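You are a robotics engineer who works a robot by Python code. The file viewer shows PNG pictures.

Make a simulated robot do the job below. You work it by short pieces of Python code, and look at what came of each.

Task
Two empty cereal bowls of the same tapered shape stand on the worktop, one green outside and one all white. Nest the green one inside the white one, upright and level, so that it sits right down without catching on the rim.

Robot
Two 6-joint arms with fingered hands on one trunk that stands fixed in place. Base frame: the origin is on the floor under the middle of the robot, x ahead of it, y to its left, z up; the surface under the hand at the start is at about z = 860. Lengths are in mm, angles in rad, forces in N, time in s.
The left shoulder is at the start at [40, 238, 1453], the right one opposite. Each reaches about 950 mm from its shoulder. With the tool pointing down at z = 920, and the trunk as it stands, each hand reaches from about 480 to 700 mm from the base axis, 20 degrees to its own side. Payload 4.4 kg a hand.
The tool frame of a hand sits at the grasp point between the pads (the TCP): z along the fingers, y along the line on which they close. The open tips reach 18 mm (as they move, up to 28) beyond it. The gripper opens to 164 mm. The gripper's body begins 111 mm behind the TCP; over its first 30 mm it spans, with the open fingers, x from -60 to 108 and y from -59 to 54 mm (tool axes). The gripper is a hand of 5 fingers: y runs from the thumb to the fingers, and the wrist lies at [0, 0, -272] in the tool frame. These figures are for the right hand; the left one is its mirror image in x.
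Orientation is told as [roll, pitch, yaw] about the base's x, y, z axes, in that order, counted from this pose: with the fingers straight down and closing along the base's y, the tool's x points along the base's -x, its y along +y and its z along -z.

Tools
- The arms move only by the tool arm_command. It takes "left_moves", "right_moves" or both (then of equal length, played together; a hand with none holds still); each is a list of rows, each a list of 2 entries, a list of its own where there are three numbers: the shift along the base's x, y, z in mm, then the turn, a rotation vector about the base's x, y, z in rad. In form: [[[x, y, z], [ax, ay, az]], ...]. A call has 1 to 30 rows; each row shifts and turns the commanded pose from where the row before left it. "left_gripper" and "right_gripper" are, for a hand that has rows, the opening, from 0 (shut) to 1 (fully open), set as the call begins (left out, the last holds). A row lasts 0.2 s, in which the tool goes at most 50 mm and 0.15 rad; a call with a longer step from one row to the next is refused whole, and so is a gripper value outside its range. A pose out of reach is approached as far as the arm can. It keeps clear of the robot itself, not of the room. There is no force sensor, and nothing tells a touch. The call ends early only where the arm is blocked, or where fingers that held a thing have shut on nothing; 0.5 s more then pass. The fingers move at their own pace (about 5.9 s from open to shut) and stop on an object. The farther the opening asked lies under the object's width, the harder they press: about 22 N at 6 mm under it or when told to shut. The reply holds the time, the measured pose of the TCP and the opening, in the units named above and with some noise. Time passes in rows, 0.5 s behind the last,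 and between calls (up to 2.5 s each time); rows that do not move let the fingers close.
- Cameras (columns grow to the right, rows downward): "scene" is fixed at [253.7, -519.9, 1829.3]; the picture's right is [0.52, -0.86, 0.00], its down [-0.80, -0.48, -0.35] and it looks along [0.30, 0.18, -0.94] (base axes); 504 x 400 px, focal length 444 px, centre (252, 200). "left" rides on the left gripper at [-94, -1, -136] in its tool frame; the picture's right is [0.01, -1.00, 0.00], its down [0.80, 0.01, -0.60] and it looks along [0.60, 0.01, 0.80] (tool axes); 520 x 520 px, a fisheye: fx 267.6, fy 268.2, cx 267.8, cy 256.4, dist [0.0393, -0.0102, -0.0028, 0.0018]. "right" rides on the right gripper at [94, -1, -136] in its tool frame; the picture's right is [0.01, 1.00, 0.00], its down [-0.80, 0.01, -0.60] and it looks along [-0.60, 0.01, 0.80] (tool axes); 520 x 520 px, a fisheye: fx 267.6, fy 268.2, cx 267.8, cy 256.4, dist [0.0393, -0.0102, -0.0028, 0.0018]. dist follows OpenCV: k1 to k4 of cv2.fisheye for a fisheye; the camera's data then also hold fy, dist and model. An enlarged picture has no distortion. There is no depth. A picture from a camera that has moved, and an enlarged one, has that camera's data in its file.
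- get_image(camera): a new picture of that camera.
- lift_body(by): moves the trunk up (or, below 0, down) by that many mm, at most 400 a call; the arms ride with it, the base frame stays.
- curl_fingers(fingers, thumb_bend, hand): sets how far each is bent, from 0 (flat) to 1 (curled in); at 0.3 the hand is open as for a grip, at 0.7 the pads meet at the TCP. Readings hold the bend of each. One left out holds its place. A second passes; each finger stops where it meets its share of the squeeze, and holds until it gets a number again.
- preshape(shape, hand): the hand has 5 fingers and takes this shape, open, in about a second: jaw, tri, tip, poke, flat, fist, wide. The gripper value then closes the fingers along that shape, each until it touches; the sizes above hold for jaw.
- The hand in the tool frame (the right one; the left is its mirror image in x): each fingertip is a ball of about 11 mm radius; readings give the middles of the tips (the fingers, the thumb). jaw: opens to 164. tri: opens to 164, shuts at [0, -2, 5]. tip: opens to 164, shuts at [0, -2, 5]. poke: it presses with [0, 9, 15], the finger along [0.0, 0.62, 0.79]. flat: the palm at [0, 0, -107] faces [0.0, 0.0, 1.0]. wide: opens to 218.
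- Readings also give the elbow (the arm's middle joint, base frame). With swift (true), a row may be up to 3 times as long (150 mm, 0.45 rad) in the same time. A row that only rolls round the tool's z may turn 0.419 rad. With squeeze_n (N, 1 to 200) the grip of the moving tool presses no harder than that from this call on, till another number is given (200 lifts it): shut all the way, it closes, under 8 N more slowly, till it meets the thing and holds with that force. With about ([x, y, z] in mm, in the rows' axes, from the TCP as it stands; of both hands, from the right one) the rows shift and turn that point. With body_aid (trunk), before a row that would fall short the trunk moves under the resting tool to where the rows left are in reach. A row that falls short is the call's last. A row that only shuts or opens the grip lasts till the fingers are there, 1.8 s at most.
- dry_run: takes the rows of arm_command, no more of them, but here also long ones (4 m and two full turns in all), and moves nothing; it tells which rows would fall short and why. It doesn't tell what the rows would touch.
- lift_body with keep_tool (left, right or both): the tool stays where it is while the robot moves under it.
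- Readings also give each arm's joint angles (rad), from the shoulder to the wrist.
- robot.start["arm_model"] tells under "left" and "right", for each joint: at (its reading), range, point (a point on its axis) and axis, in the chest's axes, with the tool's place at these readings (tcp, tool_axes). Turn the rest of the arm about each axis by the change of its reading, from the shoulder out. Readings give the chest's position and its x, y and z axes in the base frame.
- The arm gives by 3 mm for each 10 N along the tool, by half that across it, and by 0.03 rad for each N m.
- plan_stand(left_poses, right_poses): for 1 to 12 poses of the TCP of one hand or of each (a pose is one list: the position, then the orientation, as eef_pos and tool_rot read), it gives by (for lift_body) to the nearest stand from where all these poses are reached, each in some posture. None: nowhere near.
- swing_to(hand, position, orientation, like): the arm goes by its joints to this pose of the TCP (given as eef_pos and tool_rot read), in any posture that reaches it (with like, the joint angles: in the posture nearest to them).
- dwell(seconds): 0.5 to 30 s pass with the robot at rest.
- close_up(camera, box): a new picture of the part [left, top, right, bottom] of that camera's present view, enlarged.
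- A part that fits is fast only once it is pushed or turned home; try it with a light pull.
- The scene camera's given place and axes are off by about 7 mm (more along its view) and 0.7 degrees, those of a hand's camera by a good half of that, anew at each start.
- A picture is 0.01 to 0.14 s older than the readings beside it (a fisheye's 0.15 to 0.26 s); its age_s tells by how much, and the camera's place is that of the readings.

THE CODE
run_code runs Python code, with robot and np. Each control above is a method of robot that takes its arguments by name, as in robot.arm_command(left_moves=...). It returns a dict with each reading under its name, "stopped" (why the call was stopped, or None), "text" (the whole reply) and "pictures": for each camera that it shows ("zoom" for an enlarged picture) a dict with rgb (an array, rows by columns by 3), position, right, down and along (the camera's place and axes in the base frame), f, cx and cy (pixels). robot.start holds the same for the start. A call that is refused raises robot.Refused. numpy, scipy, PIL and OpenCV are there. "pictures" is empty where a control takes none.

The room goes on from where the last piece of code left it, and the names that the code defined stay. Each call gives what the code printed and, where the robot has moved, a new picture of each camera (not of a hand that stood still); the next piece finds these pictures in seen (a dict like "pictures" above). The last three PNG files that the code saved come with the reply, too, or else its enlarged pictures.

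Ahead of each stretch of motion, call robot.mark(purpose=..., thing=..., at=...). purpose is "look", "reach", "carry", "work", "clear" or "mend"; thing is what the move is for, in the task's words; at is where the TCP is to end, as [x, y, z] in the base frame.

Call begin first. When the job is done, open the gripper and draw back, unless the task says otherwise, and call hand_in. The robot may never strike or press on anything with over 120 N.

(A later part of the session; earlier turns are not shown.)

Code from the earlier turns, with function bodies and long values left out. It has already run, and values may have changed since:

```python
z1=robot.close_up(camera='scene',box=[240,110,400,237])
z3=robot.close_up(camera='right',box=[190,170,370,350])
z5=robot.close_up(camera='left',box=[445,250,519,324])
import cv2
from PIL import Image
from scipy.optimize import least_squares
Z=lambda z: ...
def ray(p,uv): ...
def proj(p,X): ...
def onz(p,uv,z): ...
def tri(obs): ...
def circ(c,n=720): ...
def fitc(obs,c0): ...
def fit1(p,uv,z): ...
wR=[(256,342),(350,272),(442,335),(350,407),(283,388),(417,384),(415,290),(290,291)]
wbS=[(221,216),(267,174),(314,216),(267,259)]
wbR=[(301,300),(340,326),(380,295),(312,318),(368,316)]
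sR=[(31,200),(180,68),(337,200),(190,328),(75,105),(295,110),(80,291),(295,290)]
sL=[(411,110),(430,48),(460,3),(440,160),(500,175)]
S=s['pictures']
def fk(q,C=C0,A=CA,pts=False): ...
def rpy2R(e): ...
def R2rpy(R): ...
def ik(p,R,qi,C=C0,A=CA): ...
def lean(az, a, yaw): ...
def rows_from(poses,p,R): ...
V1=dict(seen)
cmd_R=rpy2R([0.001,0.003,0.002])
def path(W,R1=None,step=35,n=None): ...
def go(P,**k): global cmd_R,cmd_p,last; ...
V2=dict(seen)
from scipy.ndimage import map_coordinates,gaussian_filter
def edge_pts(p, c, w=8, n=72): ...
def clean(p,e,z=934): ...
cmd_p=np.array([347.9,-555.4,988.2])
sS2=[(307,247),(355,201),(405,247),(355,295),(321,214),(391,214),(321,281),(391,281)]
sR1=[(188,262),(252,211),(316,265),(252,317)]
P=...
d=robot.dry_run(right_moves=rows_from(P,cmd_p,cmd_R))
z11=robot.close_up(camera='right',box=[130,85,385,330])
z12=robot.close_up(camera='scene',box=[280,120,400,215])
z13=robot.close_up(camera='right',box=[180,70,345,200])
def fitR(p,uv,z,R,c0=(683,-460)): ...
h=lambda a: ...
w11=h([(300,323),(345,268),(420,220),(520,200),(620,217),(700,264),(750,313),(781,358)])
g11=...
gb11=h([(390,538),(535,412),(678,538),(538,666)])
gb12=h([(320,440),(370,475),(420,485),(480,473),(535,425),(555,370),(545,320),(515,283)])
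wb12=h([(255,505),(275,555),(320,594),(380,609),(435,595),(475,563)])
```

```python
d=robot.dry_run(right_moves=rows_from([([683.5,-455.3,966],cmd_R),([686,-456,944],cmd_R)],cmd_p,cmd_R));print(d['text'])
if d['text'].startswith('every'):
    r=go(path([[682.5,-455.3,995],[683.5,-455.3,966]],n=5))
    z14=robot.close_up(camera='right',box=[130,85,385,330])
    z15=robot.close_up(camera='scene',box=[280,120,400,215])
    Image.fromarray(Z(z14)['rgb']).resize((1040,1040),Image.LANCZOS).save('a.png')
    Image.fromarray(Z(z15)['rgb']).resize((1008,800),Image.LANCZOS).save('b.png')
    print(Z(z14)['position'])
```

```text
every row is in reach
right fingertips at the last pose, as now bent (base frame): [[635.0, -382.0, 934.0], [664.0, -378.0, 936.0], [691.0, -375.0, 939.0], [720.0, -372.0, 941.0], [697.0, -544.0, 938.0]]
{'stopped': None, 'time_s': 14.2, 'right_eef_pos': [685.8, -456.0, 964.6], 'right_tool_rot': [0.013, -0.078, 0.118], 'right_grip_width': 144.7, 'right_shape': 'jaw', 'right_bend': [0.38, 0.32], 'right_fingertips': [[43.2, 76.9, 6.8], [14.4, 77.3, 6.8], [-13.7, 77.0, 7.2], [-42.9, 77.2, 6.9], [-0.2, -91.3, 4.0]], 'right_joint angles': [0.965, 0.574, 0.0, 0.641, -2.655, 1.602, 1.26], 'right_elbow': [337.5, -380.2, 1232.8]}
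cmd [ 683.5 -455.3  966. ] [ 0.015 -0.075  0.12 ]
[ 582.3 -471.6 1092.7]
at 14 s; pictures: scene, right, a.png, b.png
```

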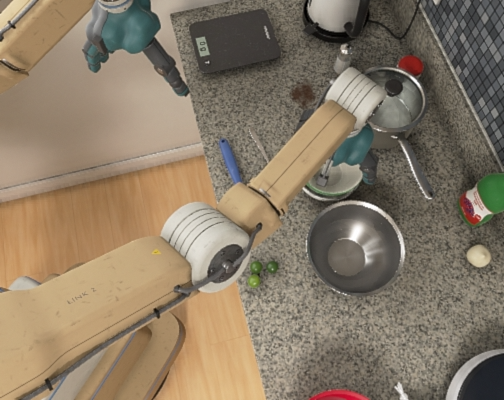

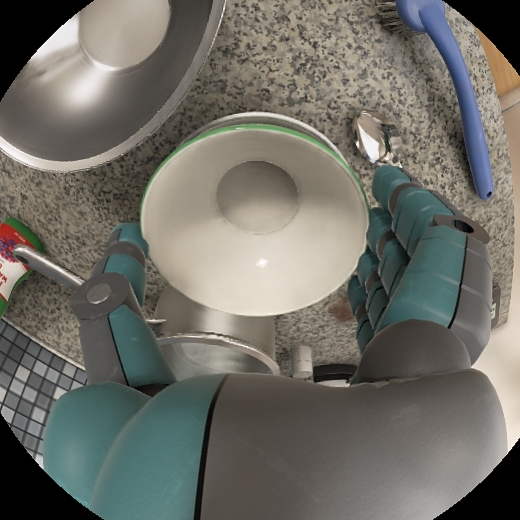

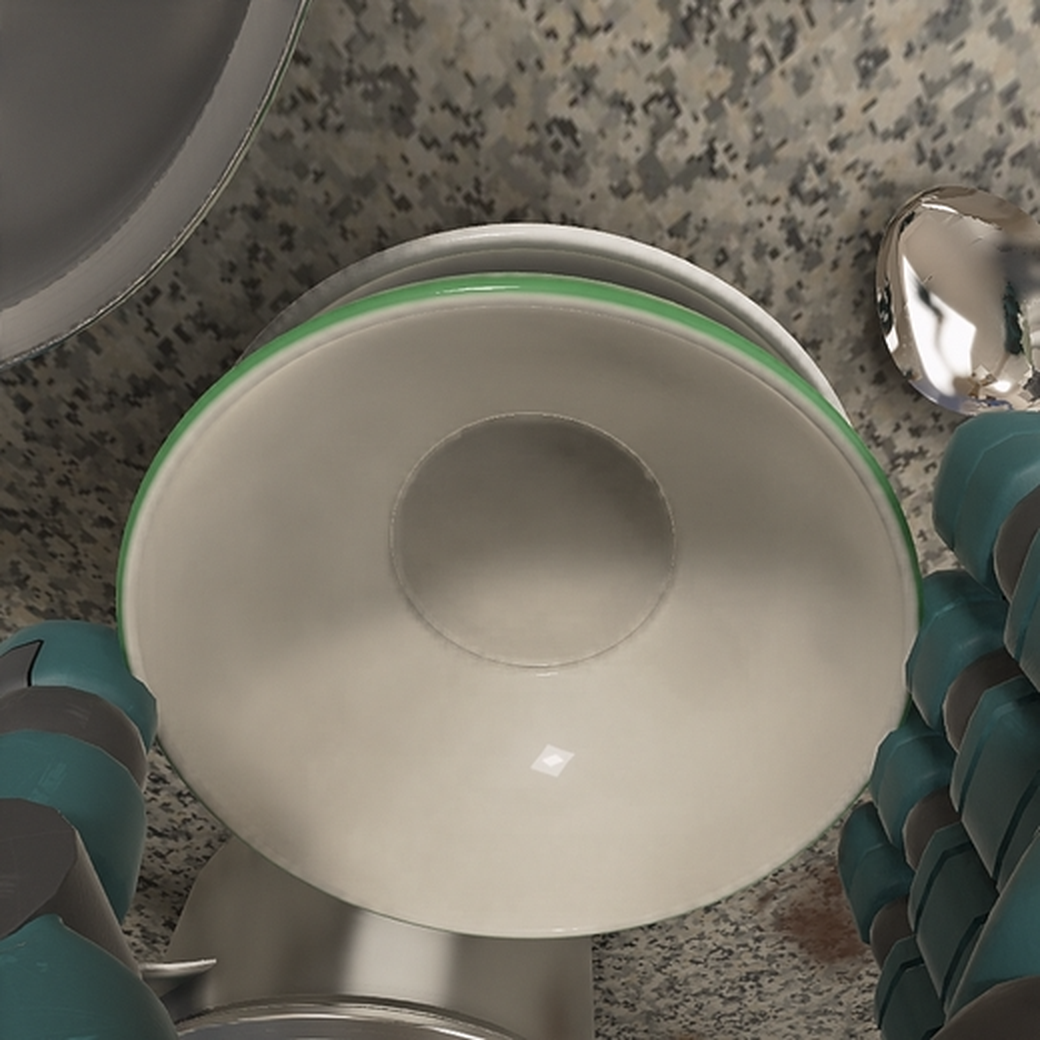

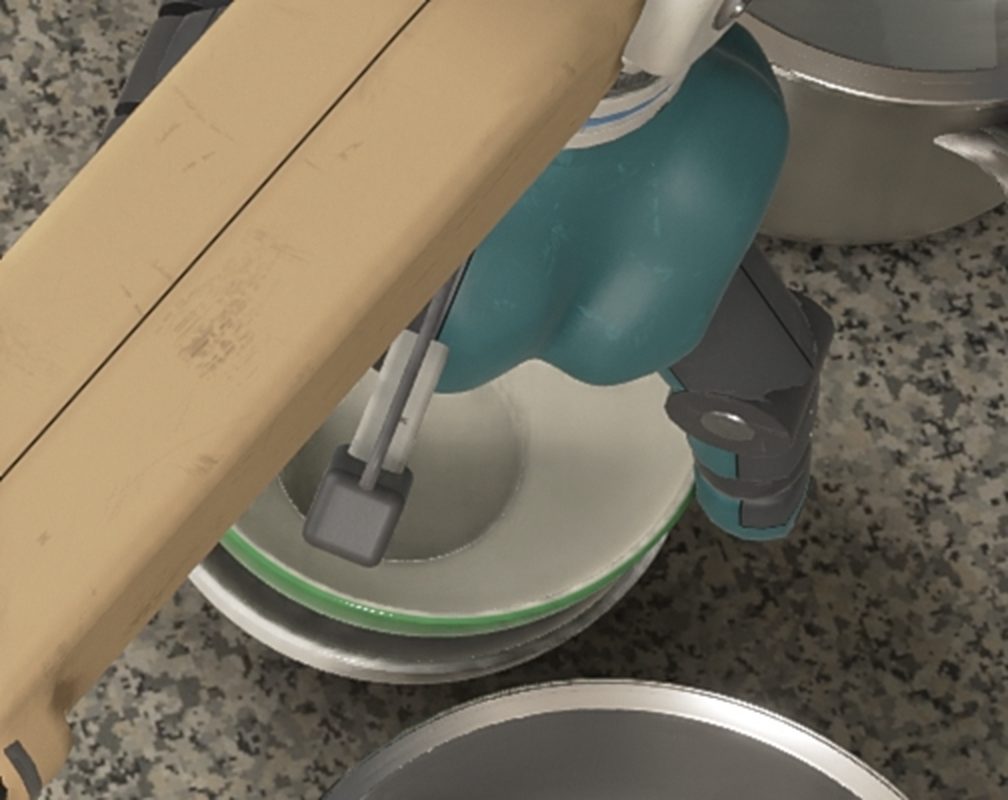

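```python
w14=h([(240,360),(290,305),(360,260),(440,232),(525,222),(620,234),(700,265),(770,315),(820,370),(851,425)])
g14=h([(117,600),(149,470),(249,356),(380,290),(510,272),(650,291),(790,367),(885,470),(921,595),(870,785),(750,881),(540,938),(340,899),(200,810)])
for z in (960,962,964):print('green',z,fit1(Z(z14),g14,z))
for z in (925,927,929,931):print('white',z,fit1(Z(z14),w14,z),fitR(Z(z14),w14,z,74.5))
print(fitc([(Z(z11),w11),(Z(z14),w14)],[685,-460,930,74]))
gb15=h([(283,480),(300,520),(390,561),(440,557),(490,528),(520,485),(527,445),(515,400)])
for zz in (906,910,914):print('scene',zz,fitR(Z(z15),gb15,zz,34.3))
print(fit1(Z(z1),wbS,876))
```

```text
green 960 (array([ 689.6, -464.2,   75.7]), np.float64(0.56))
green 962 (array([ 688. , -464.3,   74.6]), np.float64(0.55))
green 964 (array([ 686.4, -464.4,   73.4]), np.float64(0.54))
white 925 (array([ 687.9, -463.2,   74. ]), np.float64(0.08)) (array([ 688.5, -463.2]), np.float64(0.11))
white 927 (array([ 686.7, -463.3,   73.1]), np.float64(0.08)) (array([ 688.3, -463.3]), np.float64(0.23))
white 929 (array([ 685.4, -463.4,   72.2]), np.float64(0.08)) (array([ 688.1, -463.4]), np.float64(0.36))
white 931 (array([ 684.2, -463.5,   71.3]), np.float64(0.08)) (array([ 687.8, -463.5]), np.float64(0.49))
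(array([ 691.4729692 , -462.14228923,  918.4916671 ,   75.74711486]), np.float64(0.8952159093936717))
scene 906 (array([ 694.3, -455.2]), np.float64(0.65))
scene 910 (array([ 692.5, -455.4]), np.float64(0.62))
scene 914 (array([ 690.7, -455.5]), np.float64(0.61))
(array([ 692.3, -455. ,   34.4]), np.float64(0.08))
at 14 s; pictures: none, as the robot has not moved
```

```python
r=go(path([cmd_p+[0,0.8,-16]],n=4))
z16=robot.close_up(camera='right',box=[130,85,385,330])
z17=robot.close_up(camera='scene',box=[280,120,400,215])
Image.fromarray(Z(z16)['rgb']).resize((1040,1040),Image.LANCZOS).save('a.png')
Image.fromarray(Z(z17)['rgb']).resize((1008,800),Image.LANCZOS).save('b.png')
print(Z(z16)['position'])
```

```text
{'stopped': None, 'time_s': 15.2, 'right_eef_pos': [686.5, -452.7, 953.3], 'right_tool_rot': [0.008, -0.082, 0.115], 'right_grip_width': 144.6, 'right_shape': 'jaw', 'right_bend': [0.38, 0.32], 'right_fingertips': [[43.2, 76.9, 6.8], [14.4, 77.3, 6.8], [-13.7, 77.0, 7.2], [-42.9, 77.2, 6.9], [-0.2, -91.3, 4.0]], 'right_joint angles': [0.963, 0.564, 0.0, 0.614, -2.667, 1.567, 1.257], 'right_elbow': [337.0, -378.6, 1234.8]}
cmd [ 683.5 -454.5  950. ] [ 0.015 -0.075  0.12 ]
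[ 581.9 -467.8 1082.9]
at 15 s; pictures: scene, right, a.png, b.png
```

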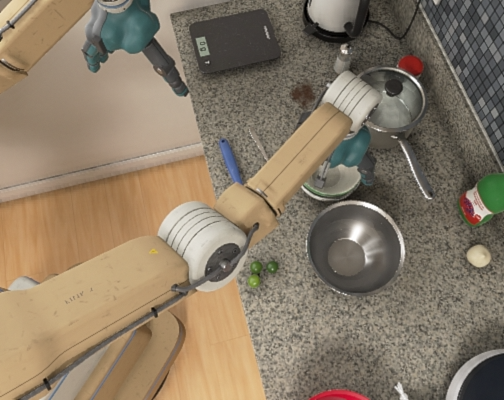

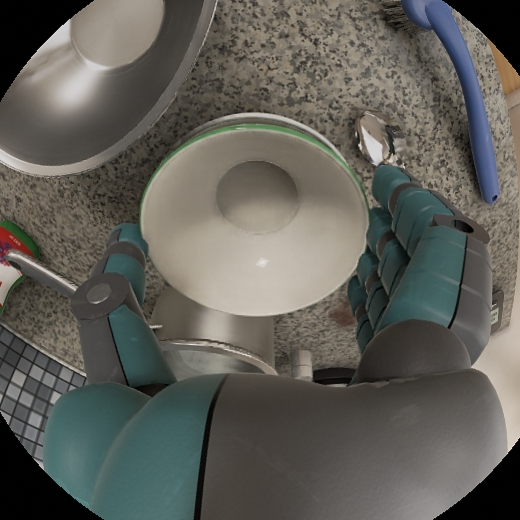

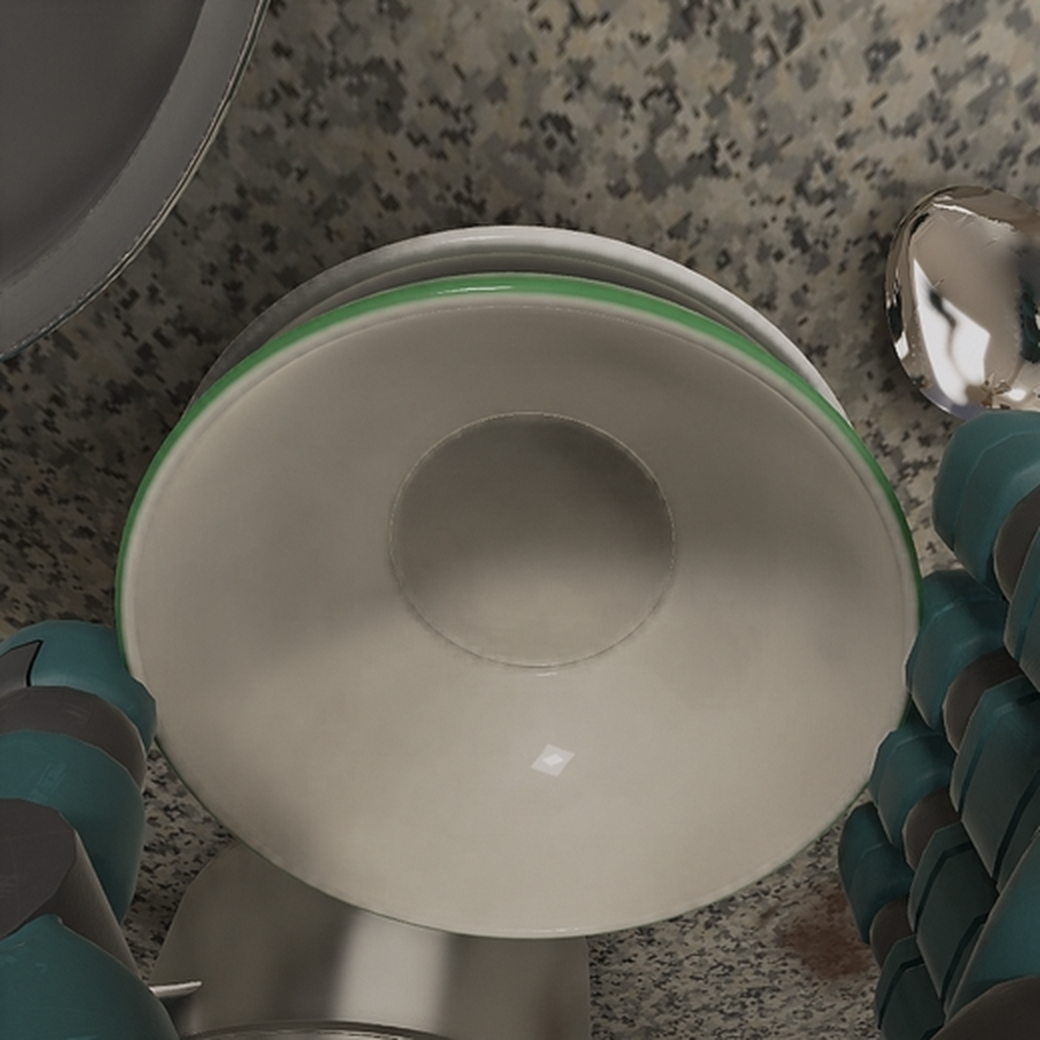

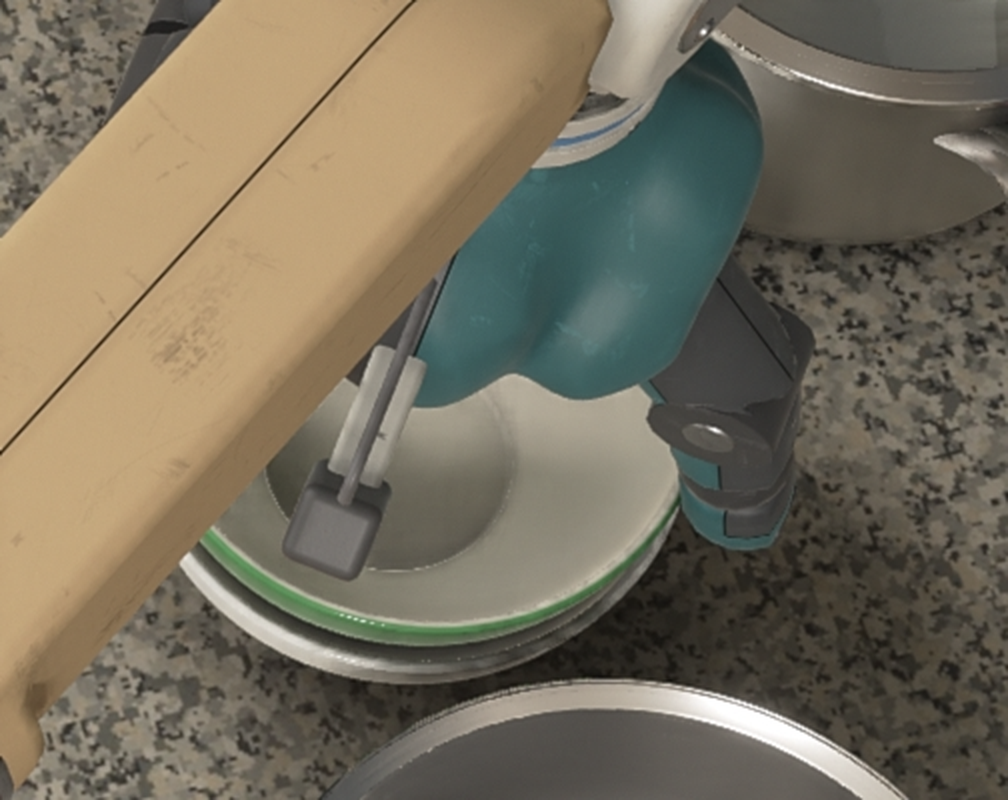

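```python
w16=h([(183,410),(225,348),(290,291),(360,254),(440,231),(510,225),(600,234),(690,266),(760,314),(815,370),(850,424)])
g16=h([(116,600),(148,470),(248,356),(380,290),(510,272),(650,291),(790,367),(885,470),(921,595),(870,785),(750,881),(540,938),(340,899),(200,810)])
for z in (950,952,954):print('green',z,fit1(Z(z16),g16,z),fitR(Z(z16),g16[:9],z,74.5))
for z in (925,927,929):print('white',z,fit1(Z(z16),w16,z),fitR(Z(z16),w16,z,74.5))
gb17=h([(266,465),(280,520),(380,571),(425,567),(475,540),(505,495),(514,450),(502,408)])
for zz in (898,900,902):print('scene',zz,fitR(Z(z17),gb17,zz,34.3))
li=robot.get_image(camera='left');print(proj(li['pictures']['left'],[687,-460,935]))
Image.fromarray(li['pictures']['left']['rgb']).save('a.png')
print(last['text'])
```

```text
green 950 (array([ 690.3, -461.8,   76.2]), np.float64(0.61)) (array([ 688.2, -461.7]), np.float64(0.25))
green 952 (array([ 688.7, -461.9,   75. ]), np.float64(0.6)) (array([ 688. , -461.6]), np.float64(0.36))
green 954 (array([ 687.1, -462. ,   73.9]), np.float64(0.59)) (array([ 687.7, -461.5]), np.float64(0.68))
white 925 (array([ 687.9, -463. ,   74.9]), np.float64(0.16)) (array([ 687.5, -463.1]), np.float64(0.17))
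white 927 (array([ 686.6, -463.1,   74. ]), np.float64(0.16)) (array([ 687.2, -463. ]), np.float64(0.18))
white 929 (array([ 685.3, -463.1,   73. ]), np.float64(0.15)) (array([ 687., -463.]), np.float64(0.29))
scene 898 (array([ 693.8, -453.3]), np.float64(0.8))
scene 900 (array([ 692.9, -453.4]), np.float64(0.79))
scene 902 (array([ 692. , -453.5]), np.float64(0.79))
[[559.09748792 167.27433459]]
time_s: 15.2
left_eef_pos: [628.5, -28.0, 1061.9]
left_tool_rot: [0.001, 0.002, 0.003]
left_grip_width: 163.9
left_shape: jaw
left_bend: [0.3, 0.3]
left_fingertips: [[-42.5, 92.7, 6.0], [-13.0, 92.8, 5.5], [13.7, 92.8, 7.1], [43.0, 92.7, 5.9], [-0.1, -96.9, 3.6]]
left_joint angles: [1.166, -0.171, 0.0, 0.922, 0.098, -1.99, 2.046]
left_elbow: [341.9, 116.2, 1231.7]
right_eef_pos: [686.5, -452.7, 953.3]
right_tool_rot: [0.008, -0.082, 0.115]
right_grip_width: 144.6
right_shape: jaw
right_bend: [0.38, 0.32]
right_fingertips: [[43.2, 76.9, 6.8], [14.4, 77.3, 6.8], [-13.7, 77.0, 7.2], [-42.9, 77.2, 6.9], [-0.2, -91.3, 4.0]]
right_joint angles: [0.963, 0.564, 0.0, 0.614, -2.667, 1.567, 1.257]
right_elbow: [337.0, -378.6, 1234.8]
right joints allow a turn about the tool's z of: [1.745, -4.189]
trunk travel left (down, up): [-612.0, 130.0]
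chest position: [10.6, -3.2, 1359.7]
chest axes: [[0.9999, 0.0, -0.0112], [0.0001, 1.0, 0.0026], [0.0112, -0.0026, 0.9999]]
at 15 s; pictures: a.png
```

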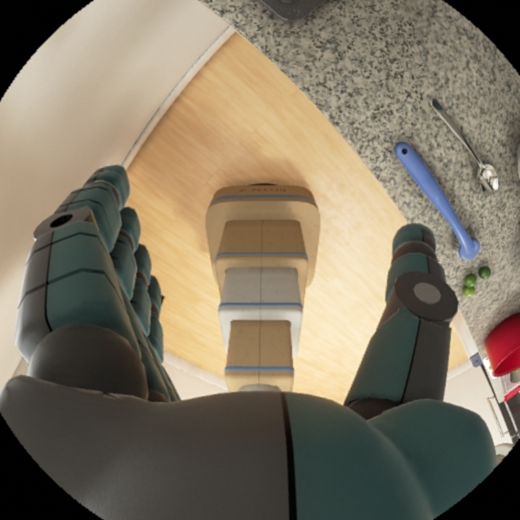

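```python
def wedge(p,c,angs,w=5):
    img=p['rgb'].astype(float).mean(2);out=[]
    for t in angs:
        rr=np.arange(c[3]-w,c[3]+w,0.05);acc=0
        for dt in np.radians(np.linspace(-5,5,21)):
            uv=proj(p,np.stack([c[0]+rr*np.cos(t+dt),c[1]+rr*np.sin(t+dt),np.full(len(rr),c[2])],1))
            acc=acc+map_coordinates(img,[uv[:,1],uv[:,0]],order=1)
        g=np.gradient(gaussian_filter(acc,8));out.append(rr[g.argmin()])
    return np.round(out,2)
A=np.radians(np.arange(160,270,12))
for zz in (z1,z12,z15,z17):print(wedge(Z(zz),[693,-455,930,74.5],A,3.5))
z18=robot.close_up(camera='scene',box=[295,145,380,212])
Image.fromarray(Z(z18)['rgb']).resize((1008,800),Image.LANCZOS).save('b.png')
```

```text
[77.   77.4  77.45 77.4  73.25 72.35 74.9  73.85 73.7  73.65]
[77.1  77.45 77.5  74.05 77.1  76.15 75.05 74.05 73.75 73.8 ]
[77.1  77.45 77.5  77.45 77.1  76.15 75.05 74.2  73.8  73.85]
[76.95 77.4  77.5  77.45 77.1  76.15 75.05 74.2  73.8  73.85]
at 15 s; pictures: b.png
```

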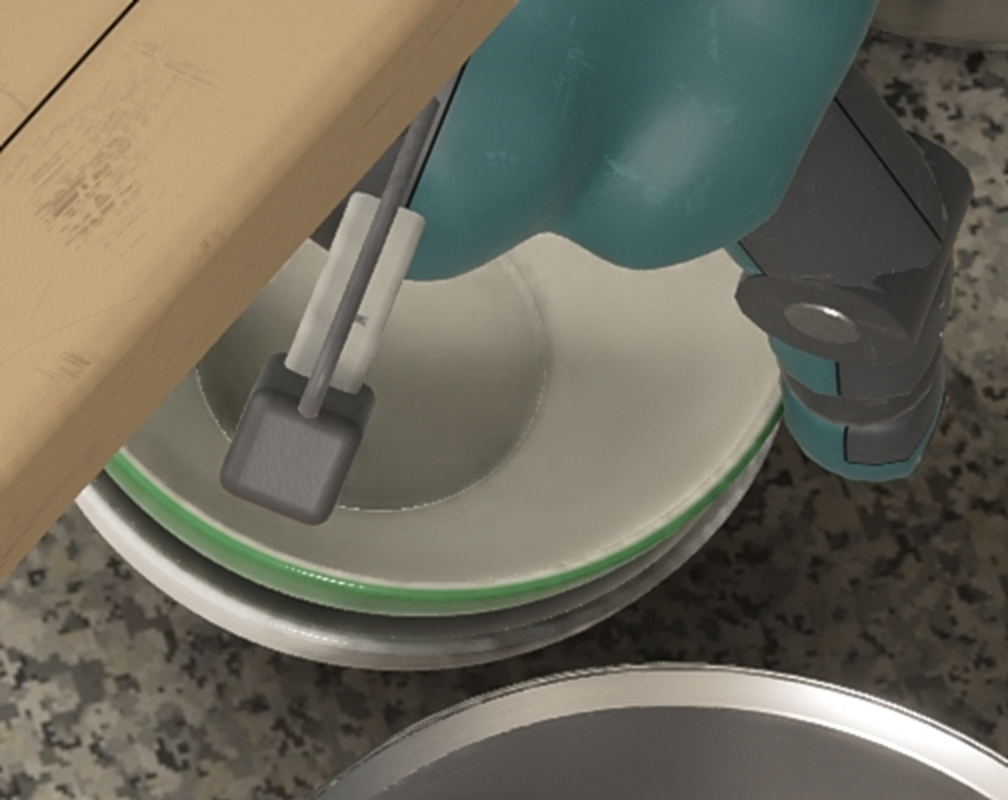

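```python
Qs=[[0.976,0.614,0,0.778,-2.627,1.749,1.304],[0.965,0.574,0,0.641,-2.655,1.602,1.26],[0.963,0.564,0,0.614,-2.667,1.567,1.257]]
for q in Qs:
    a,b=fk(q,np.array([8,-5.6,1358.6]),np.array([[1,0,-0.0091],[0,1,0.004],[0.0091,-0.004,1]]).T);print(a.round(1),R2rpy(b).round(3))
print(robot.dry_run(right_moves=[[[0,0,0],[0,0,0]]])['text'])
Rm=rpy2R(last['right_tool_rot']);print([(np.array(last['right_eef_pos'])+Rm@np.array(t)).round(1) for t in last['right_fingertips']])
def shift(a,b,box):
    x0,y0,x1,y1=box
    A_=cv2.cvtColor(a['rgb'],cv2.COLOR_RGB2GRAY)[y0:y1,x0:x1].astype(np.float32);B_=cv2.cvtColor(b['rgb'],cv2.COLOR_RGB2GRAY)[y0:y1,x0:x1].astype(np.float32)
    return cv2.phaseCorrelate(A_,B_,cv2.createHanningWindow(A_.shape[::-1],cv2.CV_32F))
print(shift(Z(z14),Z(z16),(160,175,380,365)),shift(Z(z11),Z(z14),(160,175,380,365)))
```

```text
[ 671.7 -450.5 1030. ] [ 0.011 -0.085  0.118]
[ 676.  -451.3  972.5] [ 0.01  -0.087  0.119]
[ 677.2 -451.9  960.6] [ 0.002 -0.09   0.116]
every row is in reach
right fingertips at the last pose, as now bent (base frame): [[633.0, -381.0, 940.0], [661.0, -377.0, 942.0], [689.0, -374.0, 945.0], [718.0, -371.0, 947.0], [695.0, -543.0, 944.0]]
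[array([ 635.4, -381.1,  943.6]), array([ 663.9, -377.4,  946. ]), array([ 691.8, -374.5,  947.9]), array([ 720.6, -371. ,  950.6]), array([ 697.6, -543.3,  948.6])]
((0.46485347612572525, 0.01809873299821163), 0.9011930479826751) ((-0.3497513210929668, 0.23403905760946486), 0.8006498633490668)
at 15 s; pictures: scene
```

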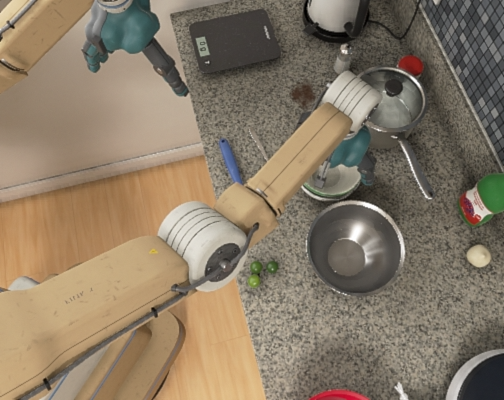

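```python
robot.mark(purpose='clear',thing='green bowl',at=[590,-490,1055])
r=go([(cmd_p+[0,0,2],cmd_R),(cmd_p+[0,0,4],cmd_R),(cmd_p+[0,0,4],cmd_R),(cmd_p+[0,0,4],cmd_R)],right_gripper=1.0)
```

```text
{'stopped': None, 'time_s': 16.5, 'right_eef_pos': [685.0, -453.6, 952.5], 'right_tool_rot': [0.014, -0.079, 0.116], 'right_grip_width': 163.0, 'right_shape': 'jaw', 'right_bend': [0.31, 0.3], 'right_fingertips': [[42.8, 92.0, 7.3], [14.2, 92.2, 6.4], [-13.6, 92.1, 7.5], [-43.1, 92.3, 7.3], [0.7, -97.5, 2.9]], 'right_joint angles': [0.967, 0.564, 0.0, 0.606, -2.663, 1.569, 1.253], 'right_elbow': [338.6, -378.7, 1234.9]}
cmd [ 683.5 -454.5  954. ] [ 0.015 -0.075  0.12 ]
at 17 s; pictures: scene, right
```

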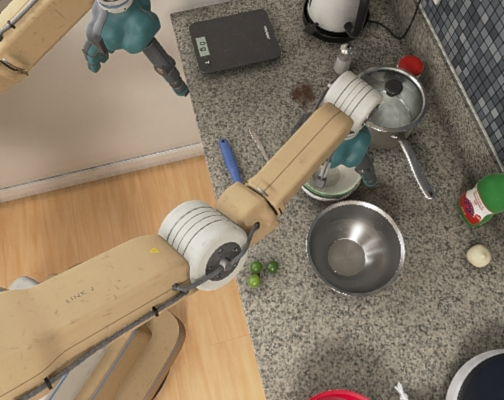

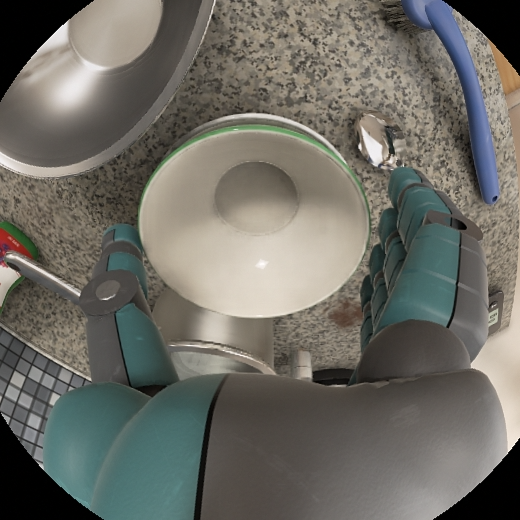

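```python
robot.mark(purpose='clear',thing='green bowl',at=[510,-590,1085])
P=path([[683,-459,975],[672,-466,1015],[610,-515,1062],[510,-590,1085]],n=11)
print([p[0].round() for p in P])
d=robot.dry_run(right_moves=rows_from(P,cmd_p,cmd_R));print(d['text'])
if d['text'].startswith('every'):
    r=go(P)
    z19=robot.close_up(camera='scene',box=[280,120,390,207])
    pr=robot.get_image(camera='right')['pictures']['right'];u=proj(pr,[687,-462,935])[0];print(u)
    z20=robot.close_up(camera='right',box=[int(u[0]-75),int(u[1]-75),int(u[0]+75),int(u[1]+75)])
    Image.fromarray(Z(z20)['rgb']).resize((1040,1040),Image.LANCZOS).save('a.png')
    Image.fromarray(Z(z19)['rgb']).resize((1008,800),Image.LANCZOS).save('b.png')
```

```text
[array([ 683., -458.,  970.]), array([ 680., -461.,  991.]), array([ 672., -466., 1016.]), array([ 656., -478., 1036.]), array([ 634., -496., 1052.]), array([ 609., -516., 1063.]), array([ 584., -536., 1070.]), array([ 560., -553., 1076.]), array([ 540., -568., 1080.]), array([ 523., -581., 1083.]), array([ 510., -590., 1085.])]
every row is in reach
right fingertips at the last pose, as now bent (base frame): [[457.0, -501.0, 1075.0], [486.0, -498.0, 1077.0], [514.0, -495.0, 1080.0], [542.0, -491.0, 1082.0], [522.0, -684.0, 1080.0]]
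{'stopped': None, 'time_s': 19.8, 'right_eef_pos': [508.4, -589.3, 1085.9], 'right_tool_rot': [0.014, -0.079, 0.116], 'right_grip_width': 163.9, 'right_shape': 'jaw', 'right_bend': [0.3, 0.29], 'right_fingertips': [[43.1, 93.9, 6.3], [14.6, 93.7, 5.6], [-14.4, 92.9, 6.2], [-42.7, 92.7, 6.1], [0.7, -97.5, 2.9]], 'right_joint angles': [0.501, 1.133, 0.0, 1.365, -2.033, 1.873, 1.415], 'right_elbow': [174.5, -547.9, 1254.8]}
cmd [ 510. -590. 1085.] [ 0.015 -0.075  0.12 ]
[333.59130229 280.90532371]
at 20 s; pictures: scene, right, a.png, b.png
```

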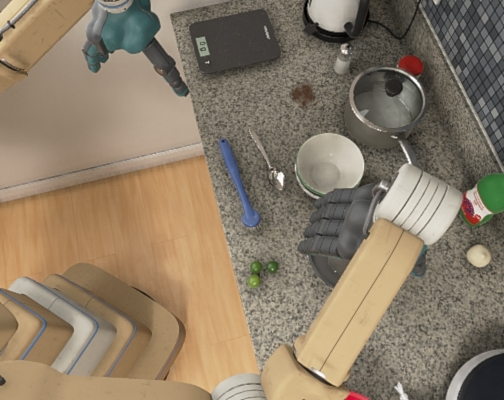

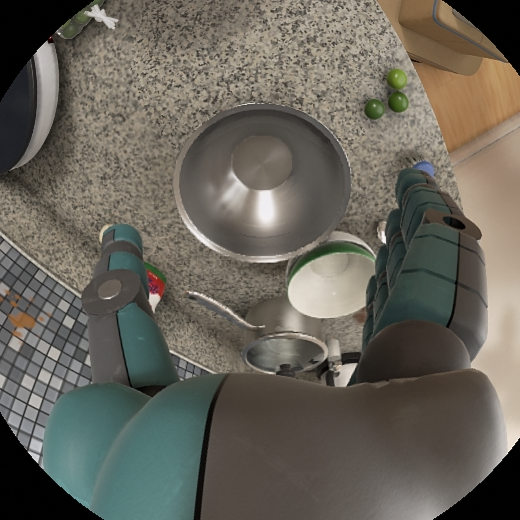

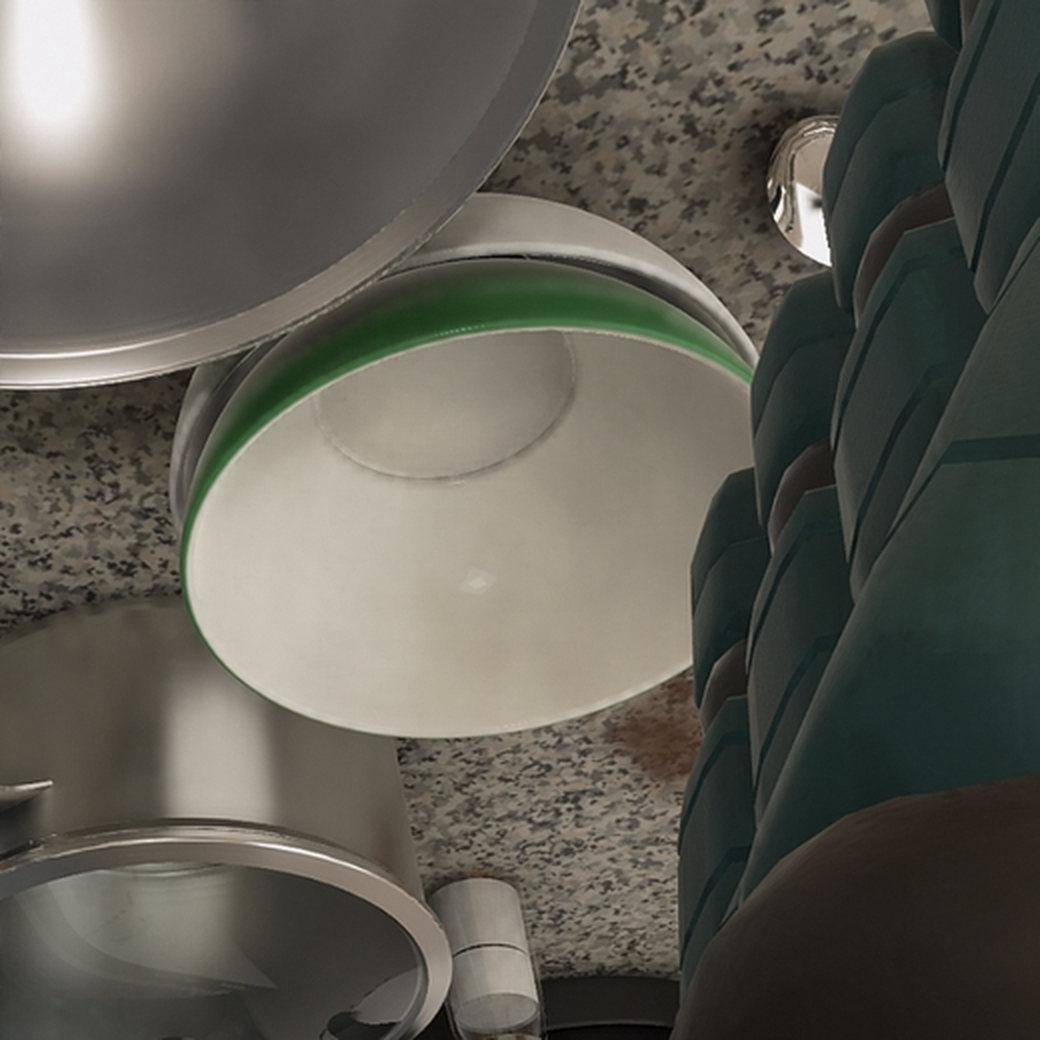

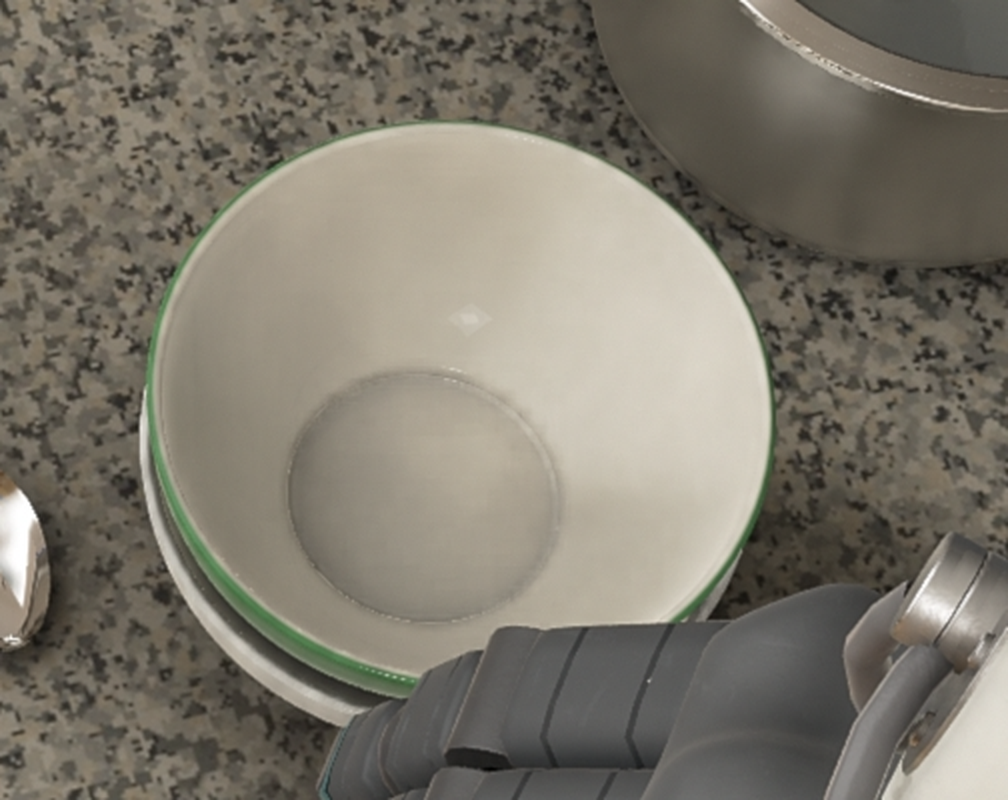

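```python
def edges(p,c,angs,w,fn):
    img=p['rgb'].astype(float).mean(2);out=[]
    for t in np.radians(angs):
        rr=np.arange(c[3]-w,c[3]+w,0.05);acc=0
        for dt in np.radians(np.linspace(-4,4,17)):
            uv=proj(p,np.stack([c[0]+rr*np.cos(t+dt),c[1]+rr*np.sin(t+dt),np.full(len(rr),c[2])],1))
            acc=acc+map_coordinates(img,[uv[:,1],uv[:,0]],order=1)
        k=fn(gaussian_filter(acc,6));out.append(proj(p,[c[0]+rr[k]*np.cos(t),c[1]+rr[k]*np.sin(t),c[2]])[0])
    return np.array(out)
drop=lambda a:np.gradient(a).argmin()
A=np.arange(-70,100,10)
print('white rim',fit1(Z(z1),edges(Z(z1),[693,-455,931,73],A,4,drop),931),'bottom',fit1(Z(z1),wbS,876))
print('green rim',fit1(Z(z19),edges(Z(z19),[693,-455,954,73],A,4,drop),954),'bottom',fit1(Z(z19),h([(287,490),(420,370),(562,500),(430,623)]),899))
g20=h([(187,560),(215,475),(300,398),(420,345),(550,327),(660,340),(740,378),(690,668),(600,712),(450,737),(320,722),(225,665)])
gb20=h([(317,410),(345,457),(430,482),(520,455),(570,402),(573,350)])
for z in (952,955):print('hand cam',z,fit1(Z(z20),g20,z),fit1(Z(z20),gb20,z-56))
print('white at start',fit1(Z(z3),wR,931),fit1(Z(z3),wbR,875))
a=S['scene']['rgb'];b=robot.get_image(camera='scene')['pictures']['scene']['rgb']
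Image.fromarray(np.hstack([a,b])).save('a.png')
```

```text
white rim (array([ 693.2, -454.3,   74.1]), np.float64(0.07)) bottom (array([ 692.3, -455. ,   34.4]), np.float64(0.08))
green rim (array([ 695.6, -453.2,   72.9]), np.float64(0.11)) bottom (array([ 693.7, -453.8,   34.4]), np.float64(0.1))
hand cam 952 (array([ 688.5, -460.6,   74. ]), np.float64(0.4)) (array([ 685.7, -461.5,   34.3]), np.float64(0.09))
hand cam 955 (array([ 685.2, -462.2,   73.2]), np.float64(0.39)) (array([ 683.1, -462.9,   34. ]), np.float64(0.09))
white at start (array([ 682.9, -461. ,   73.9]), np.float64(1.77)) (array([ 680.6, -460.5,   33.8]), np.float64(0.31))
at 20 s; pictures: a.png
```

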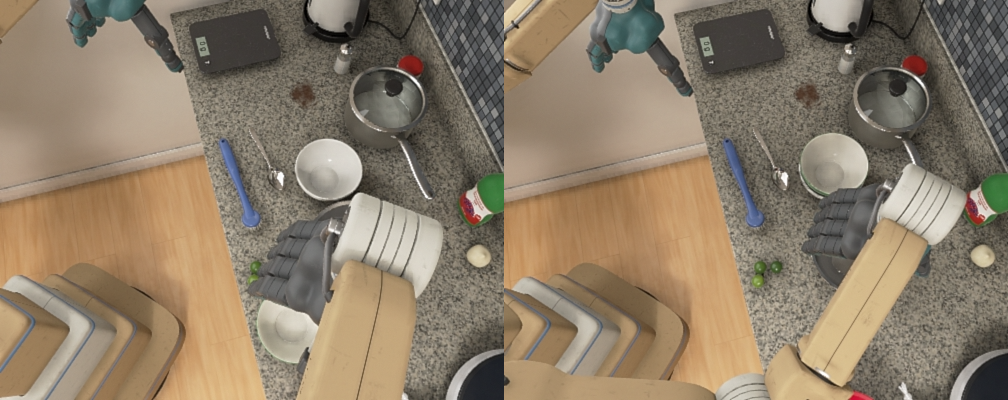

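Request:
hand_in()

```text
Handed in.
```

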